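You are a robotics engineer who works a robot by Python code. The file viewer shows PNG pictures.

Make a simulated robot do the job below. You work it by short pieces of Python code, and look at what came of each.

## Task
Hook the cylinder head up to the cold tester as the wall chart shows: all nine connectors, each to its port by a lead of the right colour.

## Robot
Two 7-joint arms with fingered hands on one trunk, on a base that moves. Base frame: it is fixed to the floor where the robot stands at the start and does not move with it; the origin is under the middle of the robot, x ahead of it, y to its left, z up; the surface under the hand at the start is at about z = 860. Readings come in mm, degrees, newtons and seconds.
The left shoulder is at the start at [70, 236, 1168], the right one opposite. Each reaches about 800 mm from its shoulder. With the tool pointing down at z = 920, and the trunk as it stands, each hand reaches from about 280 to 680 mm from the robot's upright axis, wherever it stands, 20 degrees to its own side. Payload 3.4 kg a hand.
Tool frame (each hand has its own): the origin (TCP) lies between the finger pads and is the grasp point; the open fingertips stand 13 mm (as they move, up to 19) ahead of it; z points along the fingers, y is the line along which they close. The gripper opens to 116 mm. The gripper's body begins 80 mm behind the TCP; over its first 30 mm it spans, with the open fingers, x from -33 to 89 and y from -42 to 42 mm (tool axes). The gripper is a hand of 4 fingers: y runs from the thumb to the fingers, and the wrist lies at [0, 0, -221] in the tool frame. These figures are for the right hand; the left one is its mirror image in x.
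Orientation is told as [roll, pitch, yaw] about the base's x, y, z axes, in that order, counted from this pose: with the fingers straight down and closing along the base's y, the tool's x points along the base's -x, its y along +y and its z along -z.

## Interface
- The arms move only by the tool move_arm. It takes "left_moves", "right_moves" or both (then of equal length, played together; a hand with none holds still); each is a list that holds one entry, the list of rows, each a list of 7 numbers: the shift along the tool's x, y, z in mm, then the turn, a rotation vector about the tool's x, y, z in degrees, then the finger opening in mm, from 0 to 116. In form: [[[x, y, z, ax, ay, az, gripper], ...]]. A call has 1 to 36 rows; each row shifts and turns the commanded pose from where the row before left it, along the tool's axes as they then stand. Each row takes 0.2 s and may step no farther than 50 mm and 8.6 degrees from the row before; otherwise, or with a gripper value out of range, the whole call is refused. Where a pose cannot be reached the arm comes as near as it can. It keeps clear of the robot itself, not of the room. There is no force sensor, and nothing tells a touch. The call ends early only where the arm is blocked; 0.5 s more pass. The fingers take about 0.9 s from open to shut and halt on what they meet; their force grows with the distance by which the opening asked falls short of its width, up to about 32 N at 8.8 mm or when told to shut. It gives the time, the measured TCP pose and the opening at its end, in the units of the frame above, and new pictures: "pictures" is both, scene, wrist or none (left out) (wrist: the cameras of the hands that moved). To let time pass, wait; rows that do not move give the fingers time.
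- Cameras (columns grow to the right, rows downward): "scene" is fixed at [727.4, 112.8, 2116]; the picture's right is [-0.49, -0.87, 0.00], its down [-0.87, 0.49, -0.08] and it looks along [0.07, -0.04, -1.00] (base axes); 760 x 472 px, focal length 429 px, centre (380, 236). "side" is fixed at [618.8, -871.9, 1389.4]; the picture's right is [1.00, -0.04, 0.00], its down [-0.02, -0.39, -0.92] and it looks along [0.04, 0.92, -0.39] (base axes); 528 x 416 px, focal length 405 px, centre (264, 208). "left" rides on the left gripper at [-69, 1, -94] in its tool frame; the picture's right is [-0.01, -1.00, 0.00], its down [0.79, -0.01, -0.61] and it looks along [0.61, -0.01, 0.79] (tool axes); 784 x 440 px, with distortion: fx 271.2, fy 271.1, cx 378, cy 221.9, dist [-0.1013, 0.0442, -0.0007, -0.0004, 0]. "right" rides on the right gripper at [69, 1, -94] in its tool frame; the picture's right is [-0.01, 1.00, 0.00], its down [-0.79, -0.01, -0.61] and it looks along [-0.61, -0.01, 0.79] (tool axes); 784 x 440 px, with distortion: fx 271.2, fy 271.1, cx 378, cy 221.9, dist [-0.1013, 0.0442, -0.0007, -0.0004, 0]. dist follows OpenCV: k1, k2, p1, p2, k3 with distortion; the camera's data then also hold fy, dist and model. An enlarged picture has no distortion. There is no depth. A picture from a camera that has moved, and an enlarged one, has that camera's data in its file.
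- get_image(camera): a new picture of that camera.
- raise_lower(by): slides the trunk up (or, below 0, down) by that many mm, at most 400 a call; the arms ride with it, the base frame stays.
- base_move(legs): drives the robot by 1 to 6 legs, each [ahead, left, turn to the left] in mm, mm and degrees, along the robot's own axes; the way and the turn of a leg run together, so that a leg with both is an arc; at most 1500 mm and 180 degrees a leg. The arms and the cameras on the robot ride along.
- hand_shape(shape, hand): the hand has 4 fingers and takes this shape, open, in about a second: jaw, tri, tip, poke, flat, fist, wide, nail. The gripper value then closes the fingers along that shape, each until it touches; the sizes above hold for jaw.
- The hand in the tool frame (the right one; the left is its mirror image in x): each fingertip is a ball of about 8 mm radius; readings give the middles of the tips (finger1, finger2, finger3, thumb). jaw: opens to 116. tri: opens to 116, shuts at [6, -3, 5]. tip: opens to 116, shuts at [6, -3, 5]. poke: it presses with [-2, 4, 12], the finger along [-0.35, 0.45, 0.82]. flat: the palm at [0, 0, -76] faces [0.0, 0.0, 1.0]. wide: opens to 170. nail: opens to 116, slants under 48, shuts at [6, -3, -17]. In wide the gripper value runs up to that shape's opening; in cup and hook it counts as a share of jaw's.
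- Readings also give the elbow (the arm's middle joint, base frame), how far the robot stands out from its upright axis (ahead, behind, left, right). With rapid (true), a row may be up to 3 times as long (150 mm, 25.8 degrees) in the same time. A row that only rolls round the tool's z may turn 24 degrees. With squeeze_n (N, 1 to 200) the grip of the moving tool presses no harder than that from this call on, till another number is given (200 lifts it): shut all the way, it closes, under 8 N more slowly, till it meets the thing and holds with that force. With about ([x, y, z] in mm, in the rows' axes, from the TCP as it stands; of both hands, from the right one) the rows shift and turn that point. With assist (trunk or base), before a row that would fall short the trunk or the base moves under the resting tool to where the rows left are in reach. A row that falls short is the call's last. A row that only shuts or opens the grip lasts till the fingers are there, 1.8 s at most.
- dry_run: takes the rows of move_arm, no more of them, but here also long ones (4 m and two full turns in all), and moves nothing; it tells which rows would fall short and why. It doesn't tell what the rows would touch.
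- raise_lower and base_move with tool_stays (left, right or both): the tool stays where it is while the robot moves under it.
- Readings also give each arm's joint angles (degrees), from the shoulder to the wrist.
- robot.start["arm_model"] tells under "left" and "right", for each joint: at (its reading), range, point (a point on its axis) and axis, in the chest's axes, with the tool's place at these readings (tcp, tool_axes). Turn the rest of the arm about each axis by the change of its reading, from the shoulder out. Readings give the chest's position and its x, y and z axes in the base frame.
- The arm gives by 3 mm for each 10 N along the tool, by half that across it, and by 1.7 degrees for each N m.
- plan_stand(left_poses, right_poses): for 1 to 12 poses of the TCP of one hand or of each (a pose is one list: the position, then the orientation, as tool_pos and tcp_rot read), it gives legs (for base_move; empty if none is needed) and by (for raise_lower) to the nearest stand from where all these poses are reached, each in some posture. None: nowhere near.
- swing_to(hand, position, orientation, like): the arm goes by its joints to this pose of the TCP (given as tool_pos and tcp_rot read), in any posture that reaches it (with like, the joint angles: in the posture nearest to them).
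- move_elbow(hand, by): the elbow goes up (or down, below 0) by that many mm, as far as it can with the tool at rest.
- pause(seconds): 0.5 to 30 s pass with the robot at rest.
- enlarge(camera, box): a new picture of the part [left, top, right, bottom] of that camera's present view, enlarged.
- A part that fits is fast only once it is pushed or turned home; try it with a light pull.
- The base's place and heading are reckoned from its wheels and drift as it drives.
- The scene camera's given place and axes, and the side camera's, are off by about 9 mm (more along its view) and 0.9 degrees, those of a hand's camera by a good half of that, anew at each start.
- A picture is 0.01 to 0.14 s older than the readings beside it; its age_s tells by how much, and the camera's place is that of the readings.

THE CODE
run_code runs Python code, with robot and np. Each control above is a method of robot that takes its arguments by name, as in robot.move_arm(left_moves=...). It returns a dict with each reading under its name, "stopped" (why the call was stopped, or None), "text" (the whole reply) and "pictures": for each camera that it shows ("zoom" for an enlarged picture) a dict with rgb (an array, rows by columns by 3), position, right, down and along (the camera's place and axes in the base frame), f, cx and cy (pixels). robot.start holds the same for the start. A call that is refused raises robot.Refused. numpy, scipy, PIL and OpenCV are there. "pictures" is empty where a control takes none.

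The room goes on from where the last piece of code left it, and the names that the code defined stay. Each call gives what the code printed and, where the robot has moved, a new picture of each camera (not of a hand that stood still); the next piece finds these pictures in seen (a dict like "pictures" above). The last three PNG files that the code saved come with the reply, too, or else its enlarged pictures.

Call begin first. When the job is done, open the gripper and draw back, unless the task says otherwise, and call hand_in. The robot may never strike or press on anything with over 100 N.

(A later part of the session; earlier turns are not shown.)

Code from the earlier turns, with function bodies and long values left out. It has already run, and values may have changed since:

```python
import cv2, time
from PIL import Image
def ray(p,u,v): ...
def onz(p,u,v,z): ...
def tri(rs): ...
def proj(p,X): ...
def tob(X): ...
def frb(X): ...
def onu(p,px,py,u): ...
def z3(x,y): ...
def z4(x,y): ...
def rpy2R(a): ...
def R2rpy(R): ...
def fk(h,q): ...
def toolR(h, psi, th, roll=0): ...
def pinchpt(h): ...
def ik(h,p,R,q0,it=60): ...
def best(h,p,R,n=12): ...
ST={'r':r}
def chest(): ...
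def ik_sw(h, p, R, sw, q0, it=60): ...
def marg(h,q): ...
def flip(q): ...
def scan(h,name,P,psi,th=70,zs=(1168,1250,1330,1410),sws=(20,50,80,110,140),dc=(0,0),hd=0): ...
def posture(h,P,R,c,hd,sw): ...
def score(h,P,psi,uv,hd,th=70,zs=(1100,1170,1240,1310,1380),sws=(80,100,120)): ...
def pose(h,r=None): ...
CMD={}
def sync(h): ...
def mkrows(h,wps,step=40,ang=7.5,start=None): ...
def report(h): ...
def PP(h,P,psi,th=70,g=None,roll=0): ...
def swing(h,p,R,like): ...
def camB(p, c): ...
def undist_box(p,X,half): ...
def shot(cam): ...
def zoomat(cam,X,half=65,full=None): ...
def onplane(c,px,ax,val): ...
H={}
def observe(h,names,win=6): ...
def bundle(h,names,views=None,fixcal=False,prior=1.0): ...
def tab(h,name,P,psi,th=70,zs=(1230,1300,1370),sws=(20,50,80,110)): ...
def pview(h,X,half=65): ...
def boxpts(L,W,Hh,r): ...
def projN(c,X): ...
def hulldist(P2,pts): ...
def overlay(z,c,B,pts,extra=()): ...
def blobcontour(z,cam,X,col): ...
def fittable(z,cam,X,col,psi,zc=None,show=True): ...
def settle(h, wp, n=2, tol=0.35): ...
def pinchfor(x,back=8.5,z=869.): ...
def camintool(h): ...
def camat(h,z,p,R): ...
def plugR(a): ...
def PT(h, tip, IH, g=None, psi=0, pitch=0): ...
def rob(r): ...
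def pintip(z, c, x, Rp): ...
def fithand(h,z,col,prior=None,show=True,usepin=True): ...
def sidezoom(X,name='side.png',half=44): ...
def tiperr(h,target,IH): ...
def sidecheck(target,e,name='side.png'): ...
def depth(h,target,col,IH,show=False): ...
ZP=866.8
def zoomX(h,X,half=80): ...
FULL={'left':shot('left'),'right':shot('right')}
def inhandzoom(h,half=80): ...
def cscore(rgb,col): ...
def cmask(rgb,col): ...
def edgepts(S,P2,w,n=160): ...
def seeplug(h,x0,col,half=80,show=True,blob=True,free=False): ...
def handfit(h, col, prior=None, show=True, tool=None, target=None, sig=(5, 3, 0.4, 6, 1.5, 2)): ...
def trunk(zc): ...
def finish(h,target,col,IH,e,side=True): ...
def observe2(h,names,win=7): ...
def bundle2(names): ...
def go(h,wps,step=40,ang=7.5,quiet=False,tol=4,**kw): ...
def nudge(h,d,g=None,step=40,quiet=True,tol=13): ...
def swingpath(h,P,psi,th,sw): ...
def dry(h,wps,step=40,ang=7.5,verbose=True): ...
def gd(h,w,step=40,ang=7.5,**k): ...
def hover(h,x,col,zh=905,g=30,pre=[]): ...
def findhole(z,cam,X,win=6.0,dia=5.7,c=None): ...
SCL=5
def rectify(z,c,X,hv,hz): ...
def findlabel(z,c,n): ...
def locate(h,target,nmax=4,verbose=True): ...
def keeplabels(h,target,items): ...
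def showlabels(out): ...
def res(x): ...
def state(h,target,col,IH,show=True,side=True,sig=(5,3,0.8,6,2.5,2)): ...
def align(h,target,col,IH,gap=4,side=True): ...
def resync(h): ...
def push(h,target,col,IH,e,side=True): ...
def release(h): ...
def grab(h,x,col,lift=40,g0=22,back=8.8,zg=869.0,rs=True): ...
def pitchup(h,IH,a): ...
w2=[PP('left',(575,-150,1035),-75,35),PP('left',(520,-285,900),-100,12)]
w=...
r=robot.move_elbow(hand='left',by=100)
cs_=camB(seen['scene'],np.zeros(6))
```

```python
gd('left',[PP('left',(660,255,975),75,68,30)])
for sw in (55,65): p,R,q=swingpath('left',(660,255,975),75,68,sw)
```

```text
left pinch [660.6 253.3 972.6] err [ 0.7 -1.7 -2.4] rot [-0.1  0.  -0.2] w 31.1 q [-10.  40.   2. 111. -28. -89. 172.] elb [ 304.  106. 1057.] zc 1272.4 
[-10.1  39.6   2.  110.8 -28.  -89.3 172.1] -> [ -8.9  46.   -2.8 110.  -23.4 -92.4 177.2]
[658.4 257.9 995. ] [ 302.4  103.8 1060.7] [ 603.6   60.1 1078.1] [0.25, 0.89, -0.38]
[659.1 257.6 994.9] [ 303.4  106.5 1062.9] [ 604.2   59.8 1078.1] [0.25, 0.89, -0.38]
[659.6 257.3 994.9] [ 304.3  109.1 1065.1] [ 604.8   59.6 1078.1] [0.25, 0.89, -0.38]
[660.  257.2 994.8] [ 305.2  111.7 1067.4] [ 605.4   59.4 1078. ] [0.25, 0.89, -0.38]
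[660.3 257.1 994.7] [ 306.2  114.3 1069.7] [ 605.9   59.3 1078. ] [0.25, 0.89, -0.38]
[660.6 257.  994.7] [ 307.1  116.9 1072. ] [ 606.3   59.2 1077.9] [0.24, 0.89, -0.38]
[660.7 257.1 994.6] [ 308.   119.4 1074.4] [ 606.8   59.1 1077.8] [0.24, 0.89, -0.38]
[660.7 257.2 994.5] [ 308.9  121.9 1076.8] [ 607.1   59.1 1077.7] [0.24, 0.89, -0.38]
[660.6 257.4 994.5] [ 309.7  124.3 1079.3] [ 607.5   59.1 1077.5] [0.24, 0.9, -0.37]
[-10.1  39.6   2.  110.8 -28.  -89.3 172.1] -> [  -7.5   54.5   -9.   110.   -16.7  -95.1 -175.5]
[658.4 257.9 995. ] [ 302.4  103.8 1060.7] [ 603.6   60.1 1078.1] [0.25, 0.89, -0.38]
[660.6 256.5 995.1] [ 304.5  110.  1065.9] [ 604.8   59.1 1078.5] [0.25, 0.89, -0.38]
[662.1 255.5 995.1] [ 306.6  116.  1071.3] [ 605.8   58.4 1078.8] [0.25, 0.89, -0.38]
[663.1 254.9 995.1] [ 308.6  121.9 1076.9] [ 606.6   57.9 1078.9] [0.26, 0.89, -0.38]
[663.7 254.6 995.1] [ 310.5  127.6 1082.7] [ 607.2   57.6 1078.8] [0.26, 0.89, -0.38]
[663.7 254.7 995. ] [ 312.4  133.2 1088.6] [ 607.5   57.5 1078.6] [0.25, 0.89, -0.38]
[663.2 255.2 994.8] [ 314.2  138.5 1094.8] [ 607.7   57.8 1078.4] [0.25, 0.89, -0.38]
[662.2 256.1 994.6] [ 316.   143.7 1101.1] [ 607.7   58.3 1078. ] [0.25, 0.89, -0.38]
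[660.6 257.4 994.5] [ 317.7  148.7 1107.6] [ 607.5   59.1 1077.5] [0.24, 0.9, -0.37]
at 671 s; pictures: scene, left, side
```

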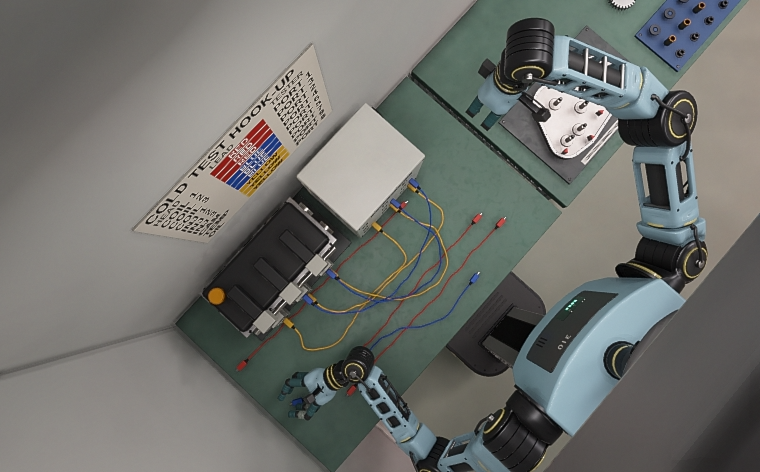

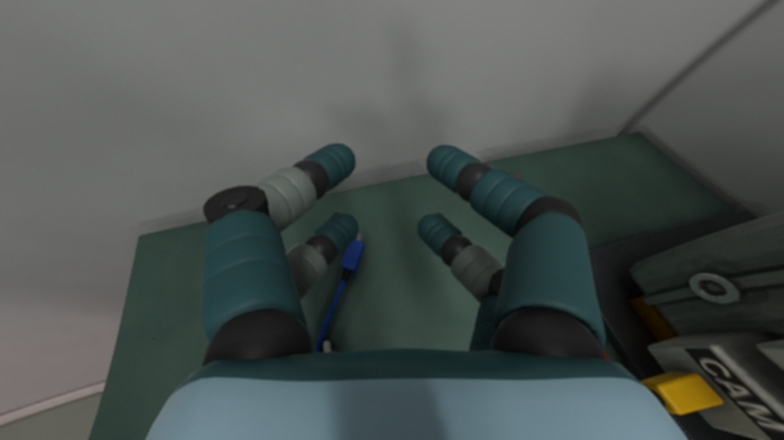

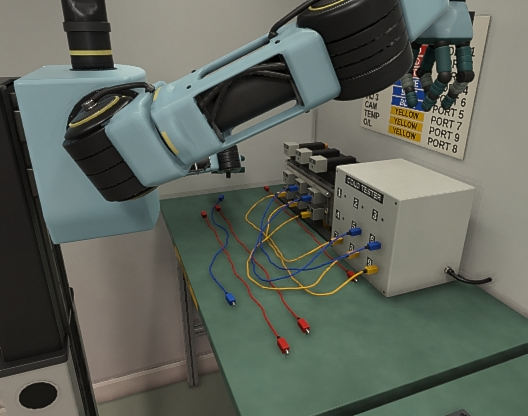

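```python
p,R,q=swingpath('left',(660,255,985),75,68,85)
swing('left',p,R,q)
r=robot.move_elbow(hand='left',by=60);ST['r']=r;report('left')
gd('left',[PP('left',(635,275,925),65,70,40)])
xp=seeplug('left',[645,297,ZP,60,0,0],'B',free=True)
```

```text
[-10.1  39.6   2.  110.8 -28.  -89.3 172.1] -> [   4.4   71.5  -29.1  111.3   -1.4  -98.3 -160.9]
[658.4 257.9 995. ] [ 302.4  103.8 1060.7] [ 603.6   60.1 1078.1] [0.25, 0.89, -0.38]
[670.7 248.7 997.9] [ 310.7  116.6 1071.7] [ 608.8   53.6 1082.2] [0.28, 0.88, -0.38]
[679.2 241.6 999.9] [ 318.3  128.6 1083.9] [ 612.4   48.5 1085.1] [0.3, 0.87, -0.38]
[ 684.2  236.9 1001.1] [ 325.   139.9 1097.1] [ 614.5   45.2 1087. ] [0.32, 0.87, -0.39]
[ 685.9  235.  1001.6] [ 330.8  150.5 1111.1] [ 615.4   43.7 1088. ] [0.32, 0.86, -0.39]
[ 684.2  236.1 1001.9] [ 335.6  160.1 1126.1] [ 615.    44.3 1088.4] [0.31, 0.87, -0.39]
[ 679.5  240.2 1002.1] [ 339.3  168.9 1141.7] [ 613.6   47.1 1088.2] [0.3, 0.87, -0.39]
[ 671.6  247.3 1002.9] [ 341.9  176.8 1158. ] [ 611.1   52.  1087.8] [0.27, 0.88, -0.38]
[ 660.6  257.4 1004.5] [ 343.4  183.7 1174.8] [ 607.5   59.1 1087.5] [0.24, 0.9, -0.37]
left pinch [659.8 255.1 983.7] err [-0.2  0.2 -1.3] rot [-0.3  0.1  0. ] w 31.1 q [   5.   74.  -30.  112.    0.  -98. -159.] elb [ 340.  188. 1180.] zc 1272.4 
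left pinch [661.7 255.8 985.2] err [1.7 0.8 0.2] rot [-0.1 -0.  -0.2] w 31.1 q [  58.   81.  -90.  112.   11.  -97. -147.] elb [ 372.  191. 1233.] zc 1272.7 
left pinch [634.1 276.5 925.1] err [-0.7  1.6  0.1] rot [-0.2  0.4 -0. ] w 40.6 q [  49.   84.  -96.  110.   -3.  -85. -138.] elb [ 354.  197. 1233.] zc 1272.7 
plug [641.18, 290.18, 867.51, 58.81, -1.05, -0.27] inliers 144
at 679 s; pictures: scene, left, side, ov.png
```

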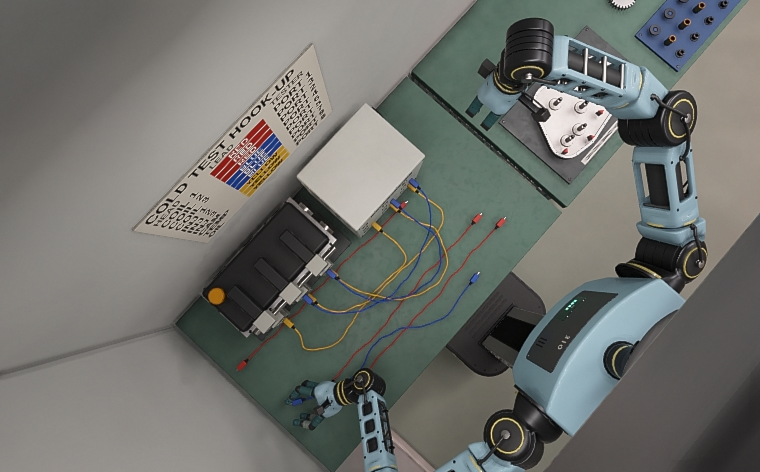

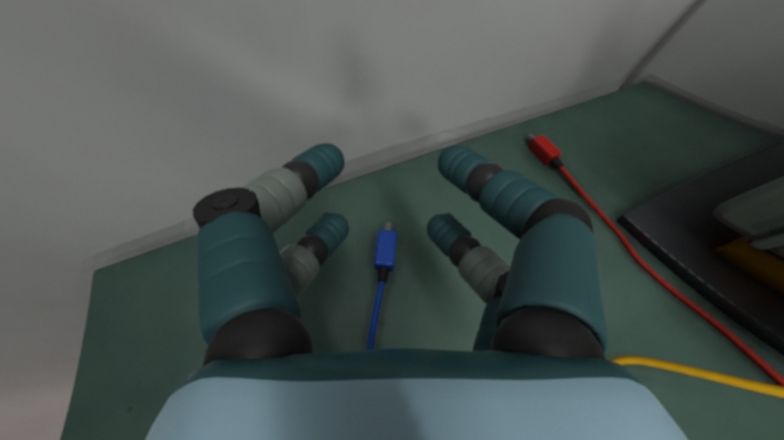

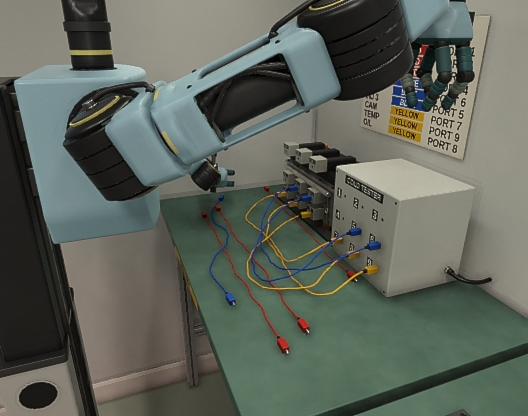

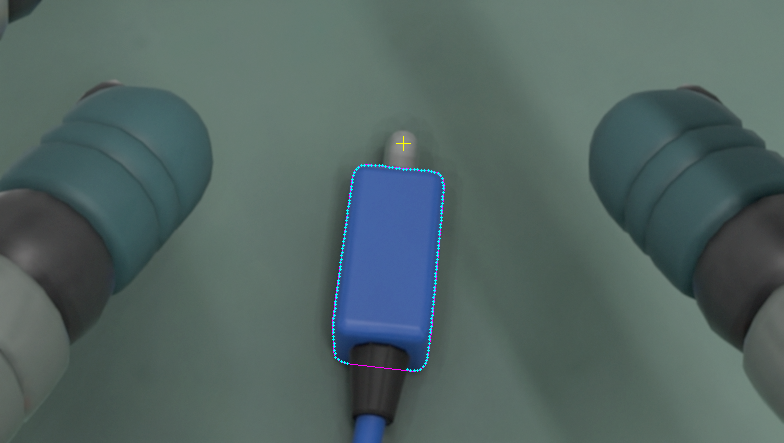

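```python
TH=67
trunk(1330)
xp[2]=ZP;xp[4:]=0
IH=grab('left',xp,'B',lift=45)
gd('left',[PP('left',(680,220,975),35,TH),PP('left',(730,145,985),3,TH),PT('left',H['I1']+[-35,0,5],IH)],step=25,ang=6)
IH,e=align('left','I1','B',IH)
```

```text
left pinch [635.2 276.3 981. ] err [ 0.4  1.4 -1.3] rot [-0.2  0.4 -0.1] w 40.6 q [  54.   84. -102.  110.   -2.  -84. -137.] elb [ 356.  195. 1289.] zc 1328.2 
right pinch [ 790.8 -512.5 1352.1] err [ 1.2  1.4 -0.9] rot [-0.1 -0.1 -0.1] w 13.9 q [117.  30. -87.  63. -75. 115. 127.] elb [ 533. -657. 1445.] zc 1328.2 
resync [-0.4 -0.1  0.1] [0.7 0.5 1.1] [ 0.1  0.  -0.3]
plug [640.99, 290.36, 866.84, 58.65, -0.0, -0.01] inliers 144
plug [641.19, 290.58, 866.82, 58.51, -0.02, -0.05] inliers 144
left pinch [636.7 282.8 869.7] err [ 0.  -0.4  0.8] rot [ 0.3 -0.1  0.3] w 21.6 q [  44.   70. -105.   89.  -10.  -73. -124.] elb [ 391.  177. 1239.] zc 1328.1 
[[-18.9, 4.3, 0.3], [19.4, 11.9, 4.2], [18.9, -13.0, 4.2], [-18.3, -6.2, 1.7]] 10.1
inhand [8.53, 0.76, -1.84, -2.84, 1.3, -0.47] tip [32.5, -0.43, -1.29] cost 10.8 [115]
left pinch [753.5 134.3 970.1] err [-0.5 -0.7  0. ] rot [-0.1  0.1  0.1] w 10.1 q [  51.   86.  -97.  105.  -46.  -30. -135.] elb [ 348.  198. 1293.] zc 1328.1 
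inhand [7.83, 0.94, -0.5, -2.23, 3.56, -0.7] tip [31.77, 0.01, 0.99] cost 18.6 [109, 42]
   tip-hole [-35.45, -0.23, 7.21] yaw 0.8 pitch 2.2 lag [-0.3  0.6  0. ]
inhand [7.38, 1.03, 0.11, -2.78, 4.4, -0.63] tip [31.28, -0.13, 1.95] cost 24.4 [109, 40]
   tip-hole [-11.35, -1.44, 0.97] yaw -0.4 pitch 0.8 lag [-0.4  1.9  0. ]
locate ['LI2'] [0.48, -0.43, 0.75, -0.01, -0.0, 0.01] cost 0.1
inhand [8.02, 0.95, -0.88, -2.44, 3.58, -0.76] tip [31.95, -0.07, 0.62] cost 18.7 [110, 41]
   tip-hole [-3.8, 1.44, -0.74] yaw -0.3 pitch -0.0 lag [ 0.   0.4 -0.5]
left pinch [785.3 137.  963. ] err [-0.5  0.  -0.2] rot [-0.3  0.1 -0.3] w 10.1 q [  59.   81. -101.   98.  -40.  -25. -139.] elb [ 373.  194. 1283.] zc 1328.8
at 707 s; pictures: scene, right, left, side, ov.png
```

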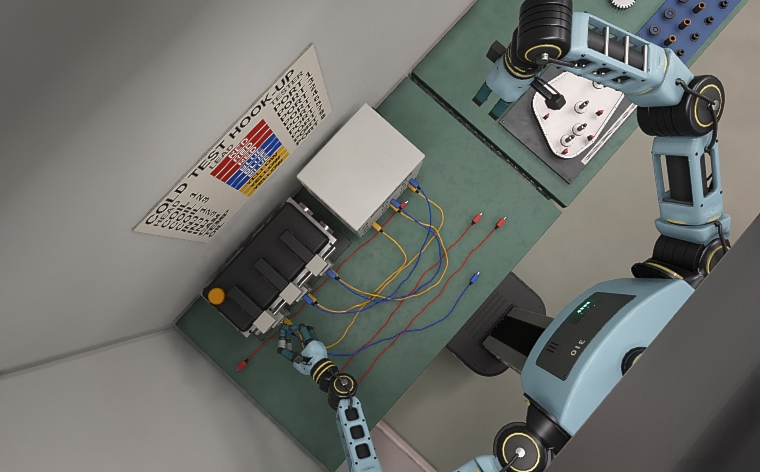

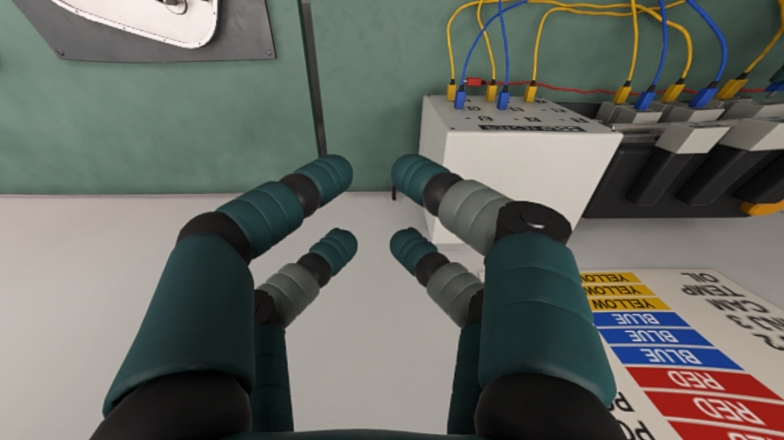

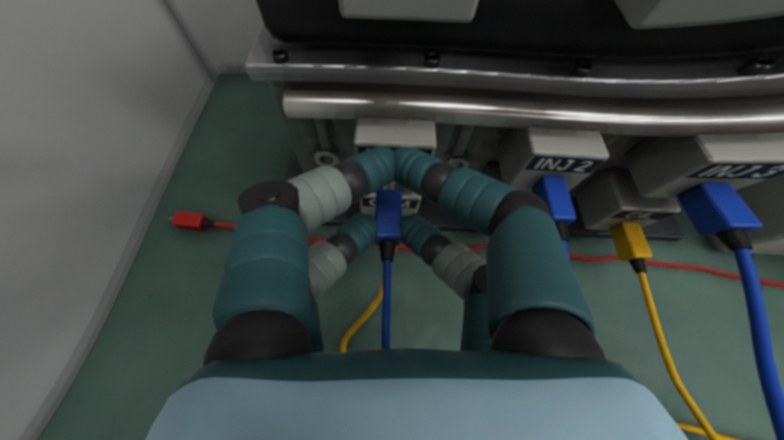

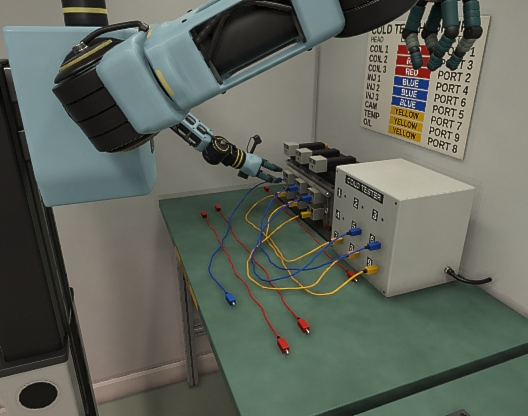

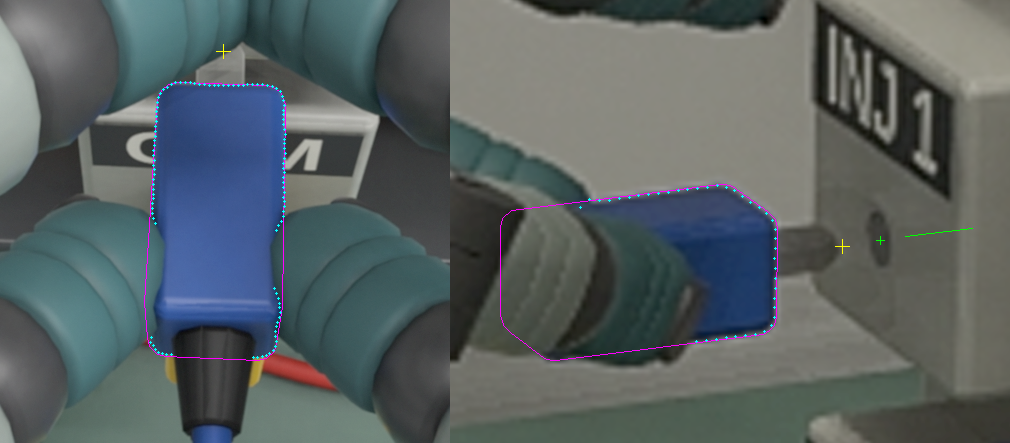

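```python
def edgecheck(h,target,IH,rows,tool=None):
    p,R=tool or locate(h,target,verbose=False);c0=camat(h,FULL[h],p,R);X=H[target]
    z=robot.enlarge(camera=h,box=undist_box(c0,X+[0,0,-8],130))['pictures']['zoom'];c=camat(h,z,p,R)
    I=rectify(z,c,X+[0,0,-10],30,45);im=np.repeat((np.clip(I/255,0,1)**0.6*255).astype(np.uint8)[...,None],3,2);im=cv2.resize(im,None,fx=2,fy=2,interpolation=cv2.INTER_CUBIC)
    tip=p+R@IH['tip']-X;res_=[]
    for dz in rows:
        j=int((35-dz)*SCL);pr=I[j-3:j+4].mean(0);g=np.abs(np.gradient(pr));vs=30-np.arange(len(pr))/SCL;ed=[]
        for sgn in (1,-1):
            k=np.where((vs*sgn>15.5)&(vs*sgn<23))[0];i=k[g[k].argmax()];w_=np.maximum(g[i-3:i+4]-0.5*g[i],0);ed.append(vs[i-3:i+4]@w_/w_.sum())
            cv2.drawMarker(im,(int((30-ed[-1])*SCL*2),2*j),(0,255,0),0,10,1)
        res_.append(np.mean(ed));print('row',dz,'edges',np.round(ed,2).tolist(),'centre',round(np.mean(ed),2),'tip rel. centre',round(tip[1]-np.mean(ed),2))
    cv2.drawMarker(im,(int((30-tip[1])*SCL*2),350*1),(255,255,0),0,14,1);Image.fromarray(im).save('m.png');return res_
edgecheck('left','I1',IH,[20,-32,-36])
```

```text
locate ['LI2'] [0.56, -0.39, 0.78, -0.01, -0.0, 0.01] cost 0.1
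row 20 edges [18.67, -19.12] centre -0.23 tip rel. centre 1.7
row -32 edges [18.9, -20.37] centre -0.74 tip rel. centre 2.21
row -36 edges [20.76, -20.34] centre 0.21 tip rel. centre 1.27
at 709 s; pictures: m.png
```

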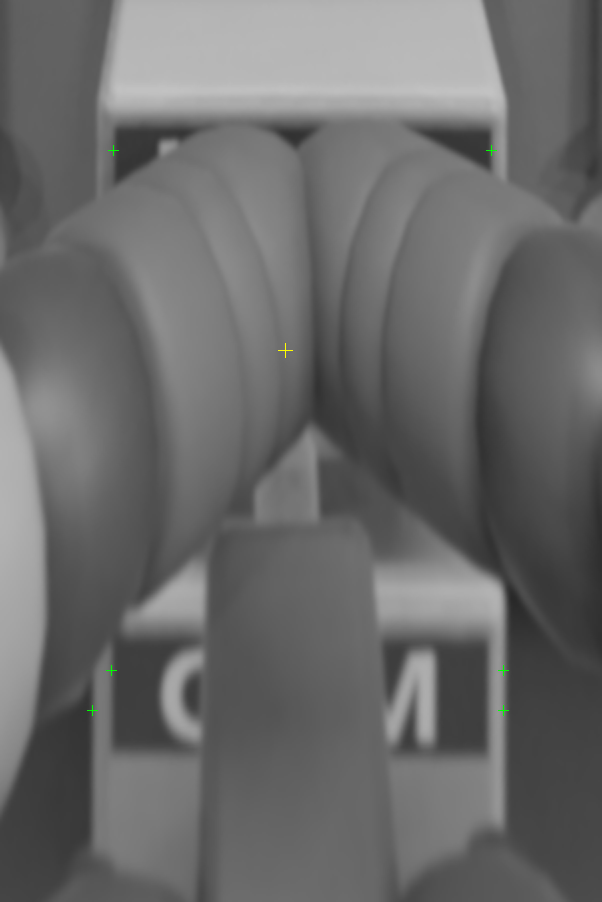

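```python
nudge('left',[0,-1.55,0.8]);IH,e=state('left','I1','B',IH);edgecheck('left','I1',IH,[20,-36])
assert np.abs(e[1:]).max()<0.8
ok,I2,e=finish('left','I1','B',IH,e)
```

```text
inhand [8.47, 0.88, -1.55, -2.39, 3.33, -1.04] tip [32.41, -0.12, -0.15] cost 20.1 [111, 40]
   tip-hole [-3.42, 0.53, -0.19] yaw -0.2 pitch -0.2 lag [ 0.1 -0.2 -1. ]
row 20 edges [18.82, -19.11] centre -0.15 tip rel. centre -0.09
row -36 edges [20.78, -20.34] centre 0.22 tip rel. centre -0.46
locate ['LI2'] [-0.72, -1.08, 0.35, -0.0, -0.0, -0.02] cost 0.2
inhand [7.73, 1.0, -0.8, -2.63, 3.68, -1.08] tip [31.65, -0.1, 0.74] cost 16.9 [109, 39]
   tip-hole [2.17, -0.42, 0.04] yaw -0.4 pitch 0.2 lag [ 0.7  0.4 -0.1]
locate ['LI2'] [0.16, -0.53, 0.55, -0.01, -0.0, 0.0] cost 0.1
inhand [7.3, 1.04, -0.78, -2.39, 3.03, -0.9] tip [31.24, 0.03, 0.49] cost 19.1 [109, 38]
   tip-hole [4.69, -0.41, 0.02] yaw -0.2 pitch -0.7 lag [ 3.7  0.5 -0.1]
locate ['LI2'] [-0.94, -0.25, -0.45, 0.01, -0.0, -0.02] cost 0.1
inhand [6.67, 1.26, -0.52, -2.02, 2.76, -0.57] tip [30.63, 0.41, 0.64] cost 21.7 [111, 39]
   tip-hole [6.16, -0.27, 0.02] yaw 0.2 pitch -1.0 lag [5.6 0.8 0.3]
locate ['LI2'] [-0.17, -0.06, -0.06, 0.0, -0.0, -0.0] cost 0.0
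inhand [6.93, 1.2, -0.62, -1.9, 2.59, -0.3] tip [30.89, 0.41, 0.46] cost 16.1 [112, 39]
   tip-hole [10.22, -0.16, -0.19] yaw 0.3 pitch -1.1 lag [4.3 0.6 0.4]
locate ['LI2'] [-0.47, -0.77, 0.32, -0.0, -0.0, -0.01] cost 0.1
inhand [7.86, 1.08, -0.73, -2.05, 2.68, -0.24] tip [31.81, 0.22, 0.39] cost 18.3 [109, 41]
   tip-hole [10.23, -0.17, -0.15] yaw 0.1 pitch -0.9 lag [-2.3  0.5 -0. ]
HOME
left pinch [ 743.2  134.  1024.9] err [ 1.4 -1.2  0.4] rot [-0.1  0.1 -0.1] w 26.4 q [  61.   96.  -99.  115.  -28.  -24. -154.] elb [ 312.  203. 1324.] zc 1329.2
at 734 s; pictures: scene, left, side, m.png, ov.png
```

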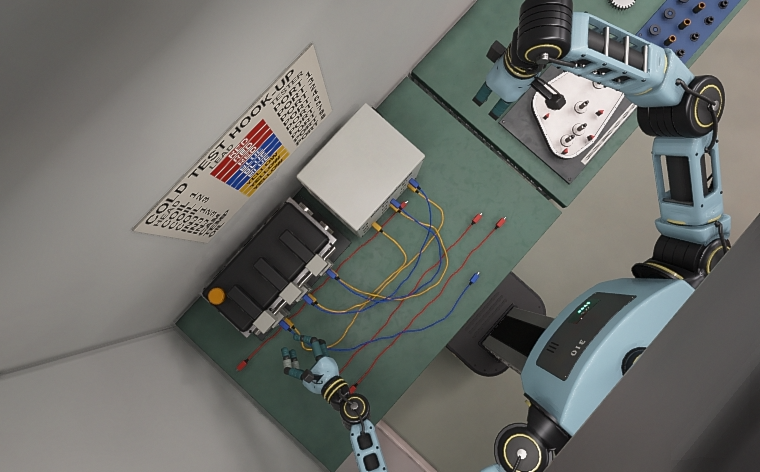

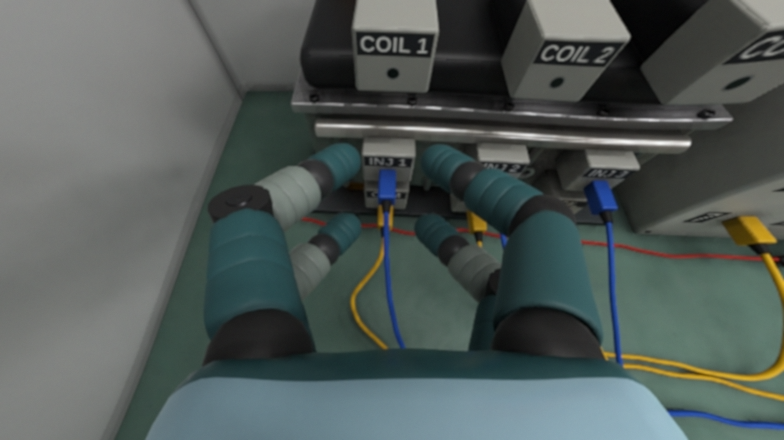

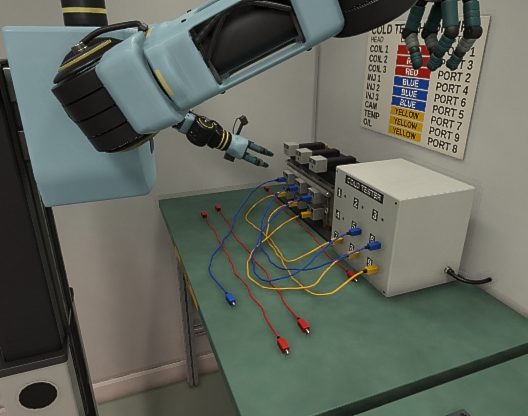

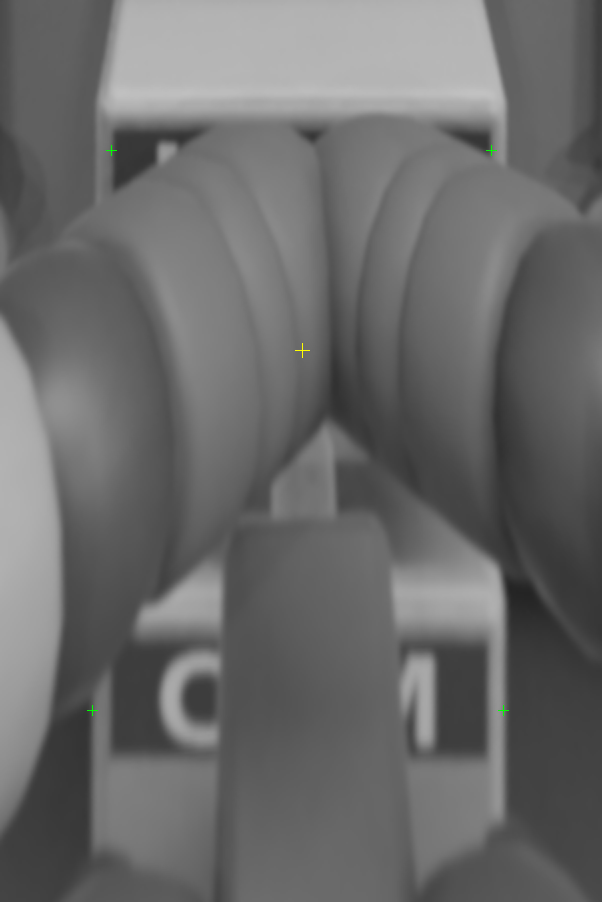

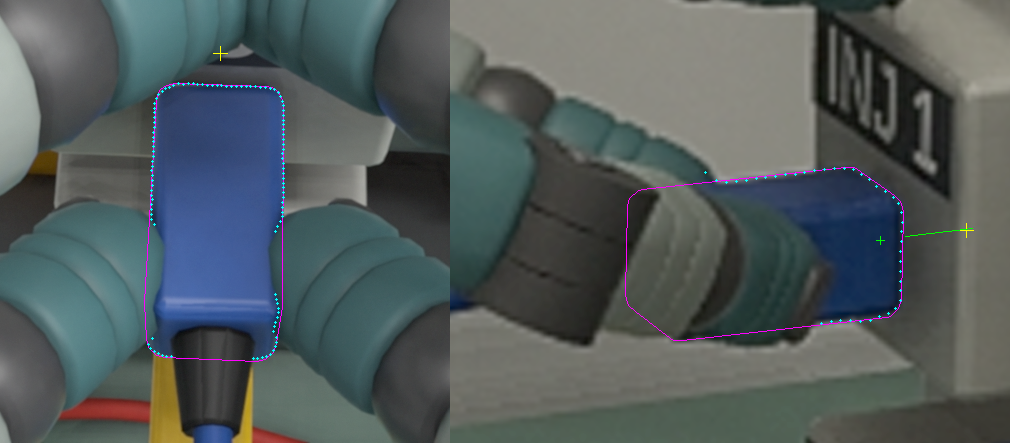

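```python
TH=70
cp,cR=chest();np.set_printoptions(precision=0);tab('left','B1r',(499,-300,869),-85,zs=(1330,1380),sws=(80,100,115,130));np.set_printoptions(precision=1)
gd('left',[PP('left',(740,-60,1060),0,72,30),PP('left',(690,-220,1020),-35,85,30)],tol=6)
r=robot.move_elbow(hand='left',by=40);ST['r']=r;report('left')
xp=hover('left',[500,-308,ZP,-85],'B',905,pre=[PP('left',(540,-290,950),-78,85,30)])
```

```text
B1r
  1330  |   21   51  -86  103  160  -19  313 |   46   48 -116  103 -146  -21  270 |   60   41 -135  103 -120  -29  252 |   70   31 -149  103 -104  -40  245
  1380  |   20   44  -86   90  167  -25  304 |   39   42 -114   90 -151  -27  273 |   51   36 -131   90 -126  -34  258 |   60   27 -146   90 -109  -43  250
left pinch [ 691.6 -219.7 1021.5] err [1.6 0.3 1.5] rot [-0.1  0.  -0.1] w 30.1 q [  52.   61. -107.  122.  -71.  -46. -144.] elb [ 428.  153. 1225.] zc 1329.0 
left pinch [ 691.8 -220.4 1021.6] err [ 1.8 -0.3  1.6] rot [-0.1 -0.1 -0.1] w 30.1 q [  76.   53. -135.  122.  -66.  -59. -138.] elb [ 480.  134. 1267.] zc 1329.3 
left pinch [ 500.1 -299.2  907.8] err [0.9 0.3 2.8] rot [-0.1  0.2  0. ] w 30.1 q [  60.   50. -128.  113. -127.  -21. -104.] elb [ 467.  123. 1217.] zc 1328.0 
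plug [499.56, -307.07, 866.74, -85.1, -0.02, 0.04] inliers 126
at 741 s; pictures: scene, left, side, ov.png
```

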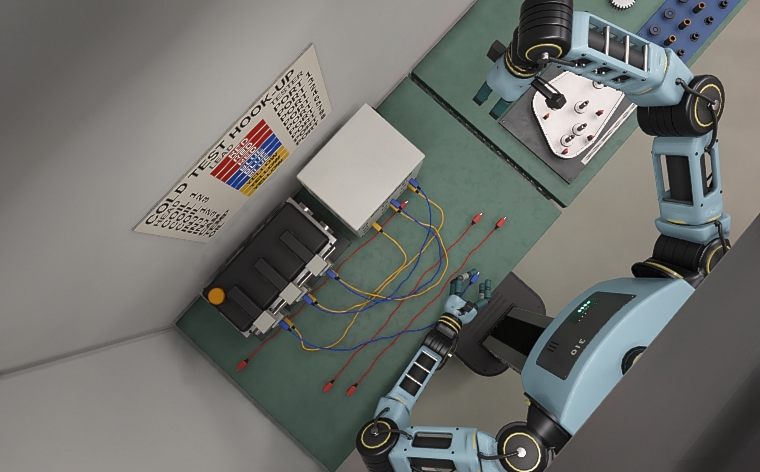

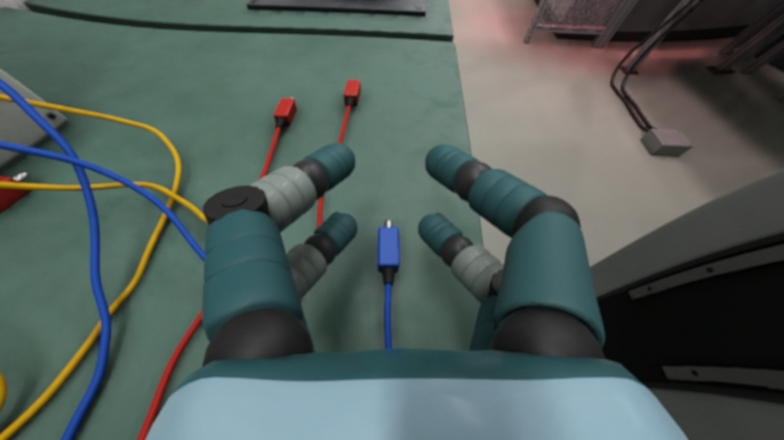

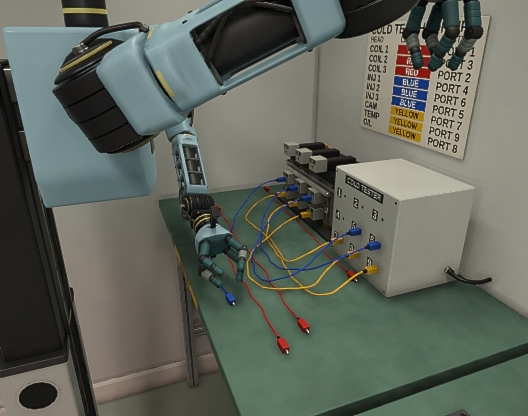

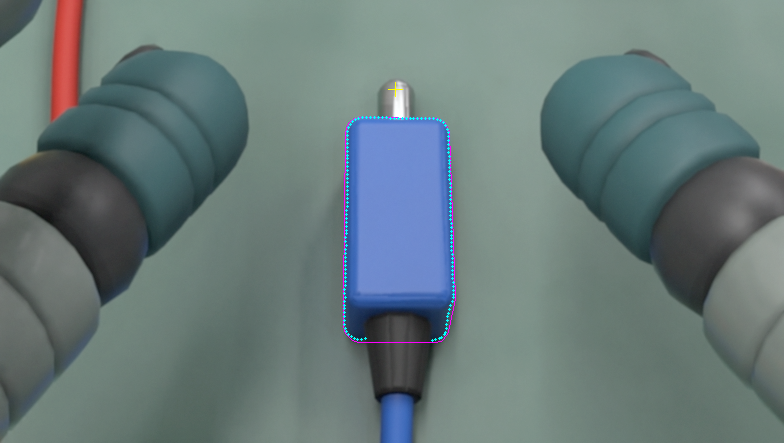

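```python
r=robot.move_elbow(hand='left',by=25);ST['r']=r;report('left')
IH=grab('left',xp,'B',lift=25,back=9.3)
gd('left',[PP('left',(535,-305,950),-80,88),PP('left',(630,-280,1000),-52,88),PP('left',(725,-230,1005),-8,85),PT('left',H['P4']+[-35,0,8],IH)],step=25,ang=6)
IH,e=align('left','P4','B',IH)
```

```text
left pinch [ 498.8 -300.2  908.1] err [-0.4 -0.6  3.1] rot [-0.1  0.2  0. ] w 30.1 q [  70.   43. -141.  113. -111.  -29. -114.] elb [ 505.   98. 1238.] zc 1327.7 
resync [0.2 0.1 1.8] [0.6 0.3 0.6] [-0.1  0.2  0.1]
plug [499.81, -308.74, 866.81, -85.55, 0.03, 0.11] inliers 144
plug [500.42, -308.53, 866.84, -85.47, 0.06, 0.12] inliers 144
left pinch [ 498.2 -299.6  868.9] err [-1.4 -0.2 -0.1] rot [-0.3  0.2 -0.2] w 22.8 q [  59.   43. -133.  104. -124.  -28. -106.] elb [ 483.   97. 1202.] zc 1327.4 
[[-19.0, 5.4, 1.2], [18.5, 11.4, 4.4], [18.9, -12.9, 3.8], [-18.8, -5.0, 1.0]] 9.5
inhand [8.57, 0.28, -1.99, -0.44, 0.82, -0.09] tip [32.57, 0.1, -1.65] cost 12.5 [127]
left pinch [ 752.2 -225.2  982.4] err [-1.3 -0.8 -1.7] rot [-0.3 -0.1 -0.1] w 9.6 q [  45.   35.  -91.  112.  -26.  -78. -172.] elb [ 482.   64. 1156.] zc 1328.6 
inhand [7.54, 0.46, -0.1, -0.31, 1.47, 0.95] tip [31.53, 0.33, 0.52] cost 22.7 [111, 49]
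   tip-hole [-35.95, -0.45, 9.02] yaw 0.2 pitch 0.6 lag [-0.1  0.6  1.2]
inhand [7.38, 0.45, 0.09, -0.78, 1.09, 0.23] tip [31.37, 0.12, 0.55] cost 24.5 [107, 48]
   tip-hole [-10.65, 0.81, -0.04] yaw -0.3 pitch -0.5 lag [-0.6 -0.3  1.2]
inhand [7.1, 0.52, 0.31, -1.78, 2.09, -0.62] tip [31.08, -0.23, 1.19] cost 29.5 [106, 48]
   tip-hole [-4.96, -0.35, 0.65] yaw -1.3 pitch 0.5 lag [ 0.1 -0.3  1.3]
left pinch [ 784.2 -224.6  974.6] err [-0.9  0.1 -0.9] rot [-0.2  0.1  0.1] w 9.6 q [  54.   33.  -99.  105.  -20.  -76. -167.] elb [ 508.   53. 1182.] zc 1329.0
at 759 s; pictures: scene, left, side, ov.png
```

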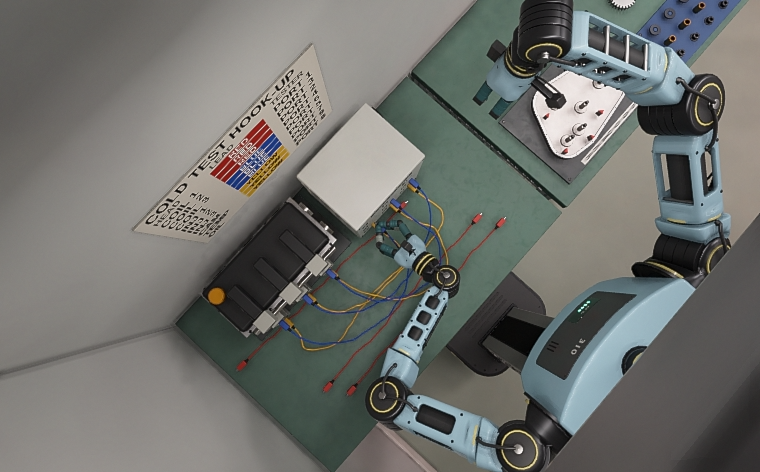

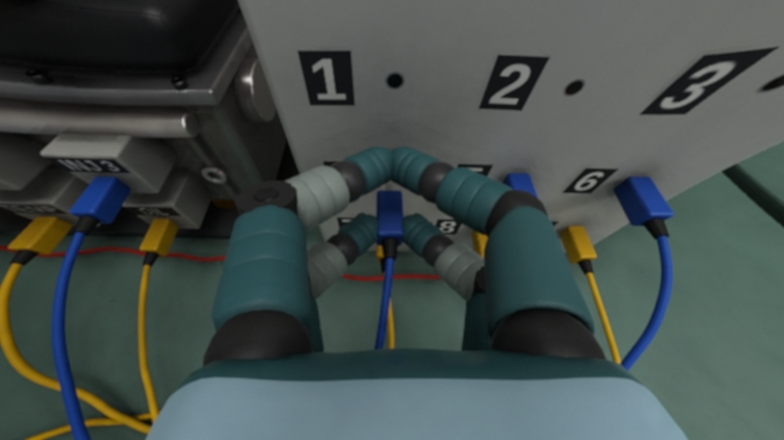

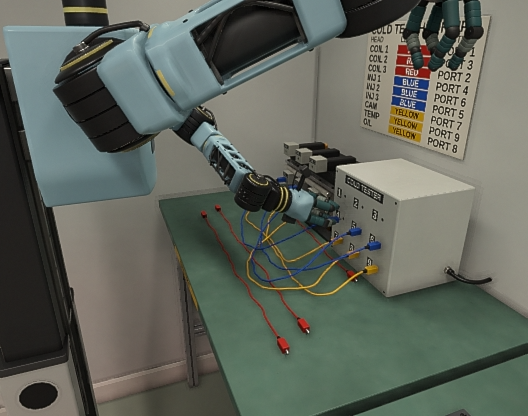

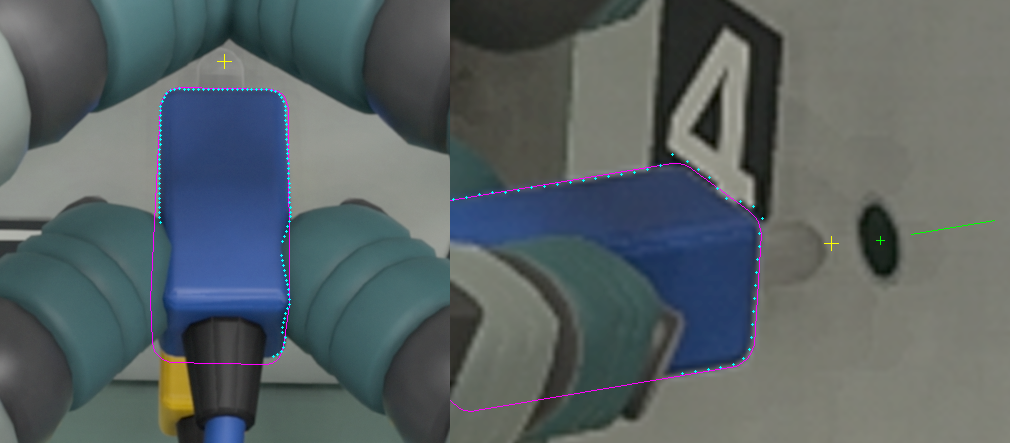

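```python
ok,I2,e=finish('left','P4','B',IH,np.array([e[0],0,0.25]))
if ok:
    gd('left',[PP('left',(735,-80,1060),0,72,30),PP('left',(720,60,1050),20,70,30)],tol=6)
    trunk(1385)
    xp=hover('left',[602,196,ZP,90],'R',910,pre=[PP('left',(650,160,1010),60,70)])
```

```text
inhand [7.0, 0.48, 0.19, -0.32, 1.48, 0.97] tip [30.99, 0.35, 0.8] cost 25.9 [102, 48]
   tip-hole [2.47, 0.06, 0.07] yaw 0.1 pitch -0.1 lag [ 1.  -0.2  1.3]
inhand [6.54, 0.59, 0.13, -0.94, 1.82, 0.82] tip [30.52, 0.2, 0.89] cost 28.1 [103, 47]
   tip-hole [4.56, -0.45, 0.26] yaw -0.5 pitch 0.1 lag [4.4 0.2 1.5]
inhand [6.13, 0.59, 0.16, -0.32, 0.83, 1.03] tip [30.13, 0.46, 0.51] cost 27.4 [100, 47]
   tip-hole [6.25, -0.29, 0.22] yaw 0.0 pitch -1.0 lag [6.3 0.2 1.3]
inhand [6.32, 0.49, 0.05, -0.49, 0.9, -0.14] tip [30.31, 0.28, 0.43] cost 26.7 [101, 47]
   tip-hole [9.98, -0.27, 0.03] yaw -0.1 pitch -0.9 lag [5.2 0.  1.6]
inhand [7.13, 0.42, 0.36, 0.34, 1.08, 0.54] tip [31.12, 0.57, 0.81] cost 27.5 [102, 48]
   tip-hole [9.93, 0.1, -0.18] yaw 0.8 pitch -0.5 lag [-1.4  0.   1.9]
HOME
left pinch [ 741.  -224.2 1034. ] err [-1.7  0.5 -1.7] rot [-0.1  0.1  0.2] w 26.0 q [  73.   34. -113.  122.   -8.  -89. -160.] elb [ 543.   59. 1247.] zc 1327.3 
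left pinch [ 719.7   60.6 1048. ] err [-0.3  0.7 -2. ] rot [-0.1  0.3 -0.1] w 29.6 q [  79.   83. -121.  132.  -20.  -70. -156.] elb [ 365.  194. 1303.] zc 1329.9 
left pinch [ 719.9   60.  1102.3] err [-0.   0.1 -2.8] rot [-0.1  0.3 -0.1] w 29.6 q [  80.   83. -123.  132.  -20.  -70. -155.] elb [ 366.  195. 1361.] zc 1385.5 
right pinch [ 789.3 -513.9 1406.4] err [-0.3  0.  -1.7] rot [-0.1 -0.1 -0.1] w 13.9 q [117.  30. -86.  64. -76. 115. 127.] elb [ 534. -656. 1499.] zc 1385.5 
left pinch [602.7 187.  909.2] err [ 0.7 -0.4 -0.8] rot [-0.3  0.1  0.2] w 29.5 q [  51.   47. -111.   80.   26. -102. -114.] elb [ 468.  109. 1247.] zc 1382.3 
plug [604.42, 202.64, 866.85, 90.23, 0.04, 0.35] inliers 134
at 775 s; pictures: scene, right, left, side, ov.png
```

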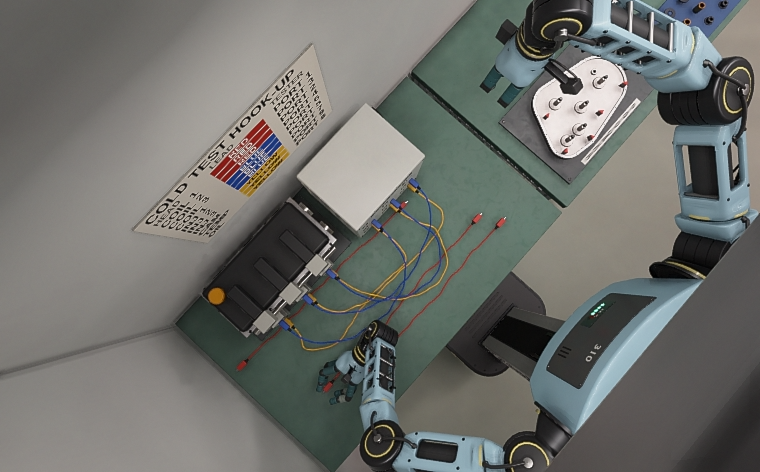

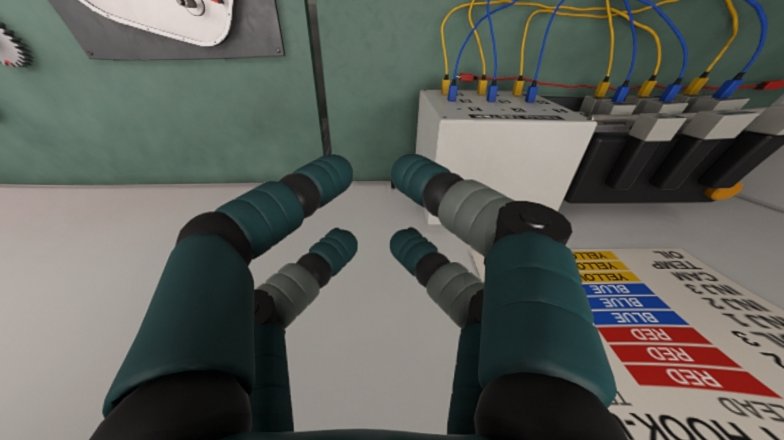

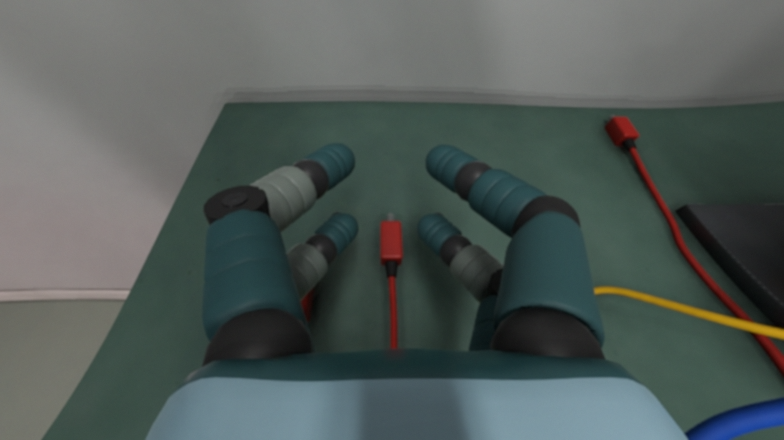

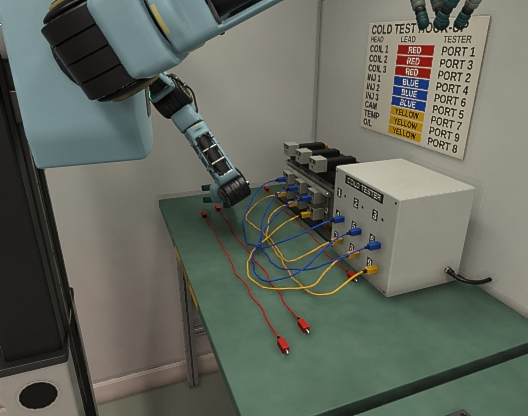

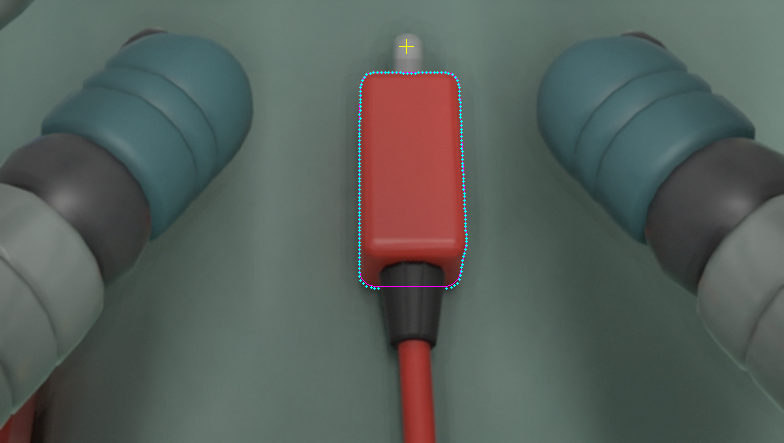

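```python
IH=grab('left',xp,'R',lift=40,back=9.0)
gd('left',[PP('left',(620,150,990),65,70),PP('left',(680,40,1060),20,70)],step=25,ang=6)
robot.enlarge(camera='side',box=[215,165,375,291]);Image.fromarray(robot.enlarge(camera='side',box=[205,175,385,317])['pictures']['zoom']['rgb']).resize((1056,832)).save('side.png')
```

```text
resync [ 0.1  0.3 -2.7] [0.6 0.6 0.5] [-0.3  0.1 -0.1]
plug [604.25, 202.55, 866.83, 90.32, 0.04, -0.02] inliers 144
plug [604.3, 201.98, 866.74, 90.23, -0.03, 0.01] inliers 134
left pinch [603.4 192.2 869. ] err [-0.9 -0.7  0. ] rot [-0.2  0.1 -0. ] w 22.9 q [  47.   41. -110.   68.   26.  -96. -114.] elb [ 466.   85. 1222.] zc 1382.3 
[[-19.0, 2.6, 1.6], [19.2, 12.0, 3.8], [18.9, -11.8, 3.8], [-17.8, -6.7, 2.4]] 10.2
inhand [8.38, 0.86, -2.29, 0.01, 0.07, 0.01] tip [32.38, 0.87, -2.26] cost 7.9 [112]
left pinch [ 680.    41.2 1061.3] err [0.1 1.2 1.3] rot [-0.1  0.2 -0. ] w 10.2 q [  70.   78. -124.  132.  -29.  -79. -148.] elb [ 381.  189. 1341.] zc 1383.7
at 795 s; pictures: scene, left, side, ov.png, side.png
```

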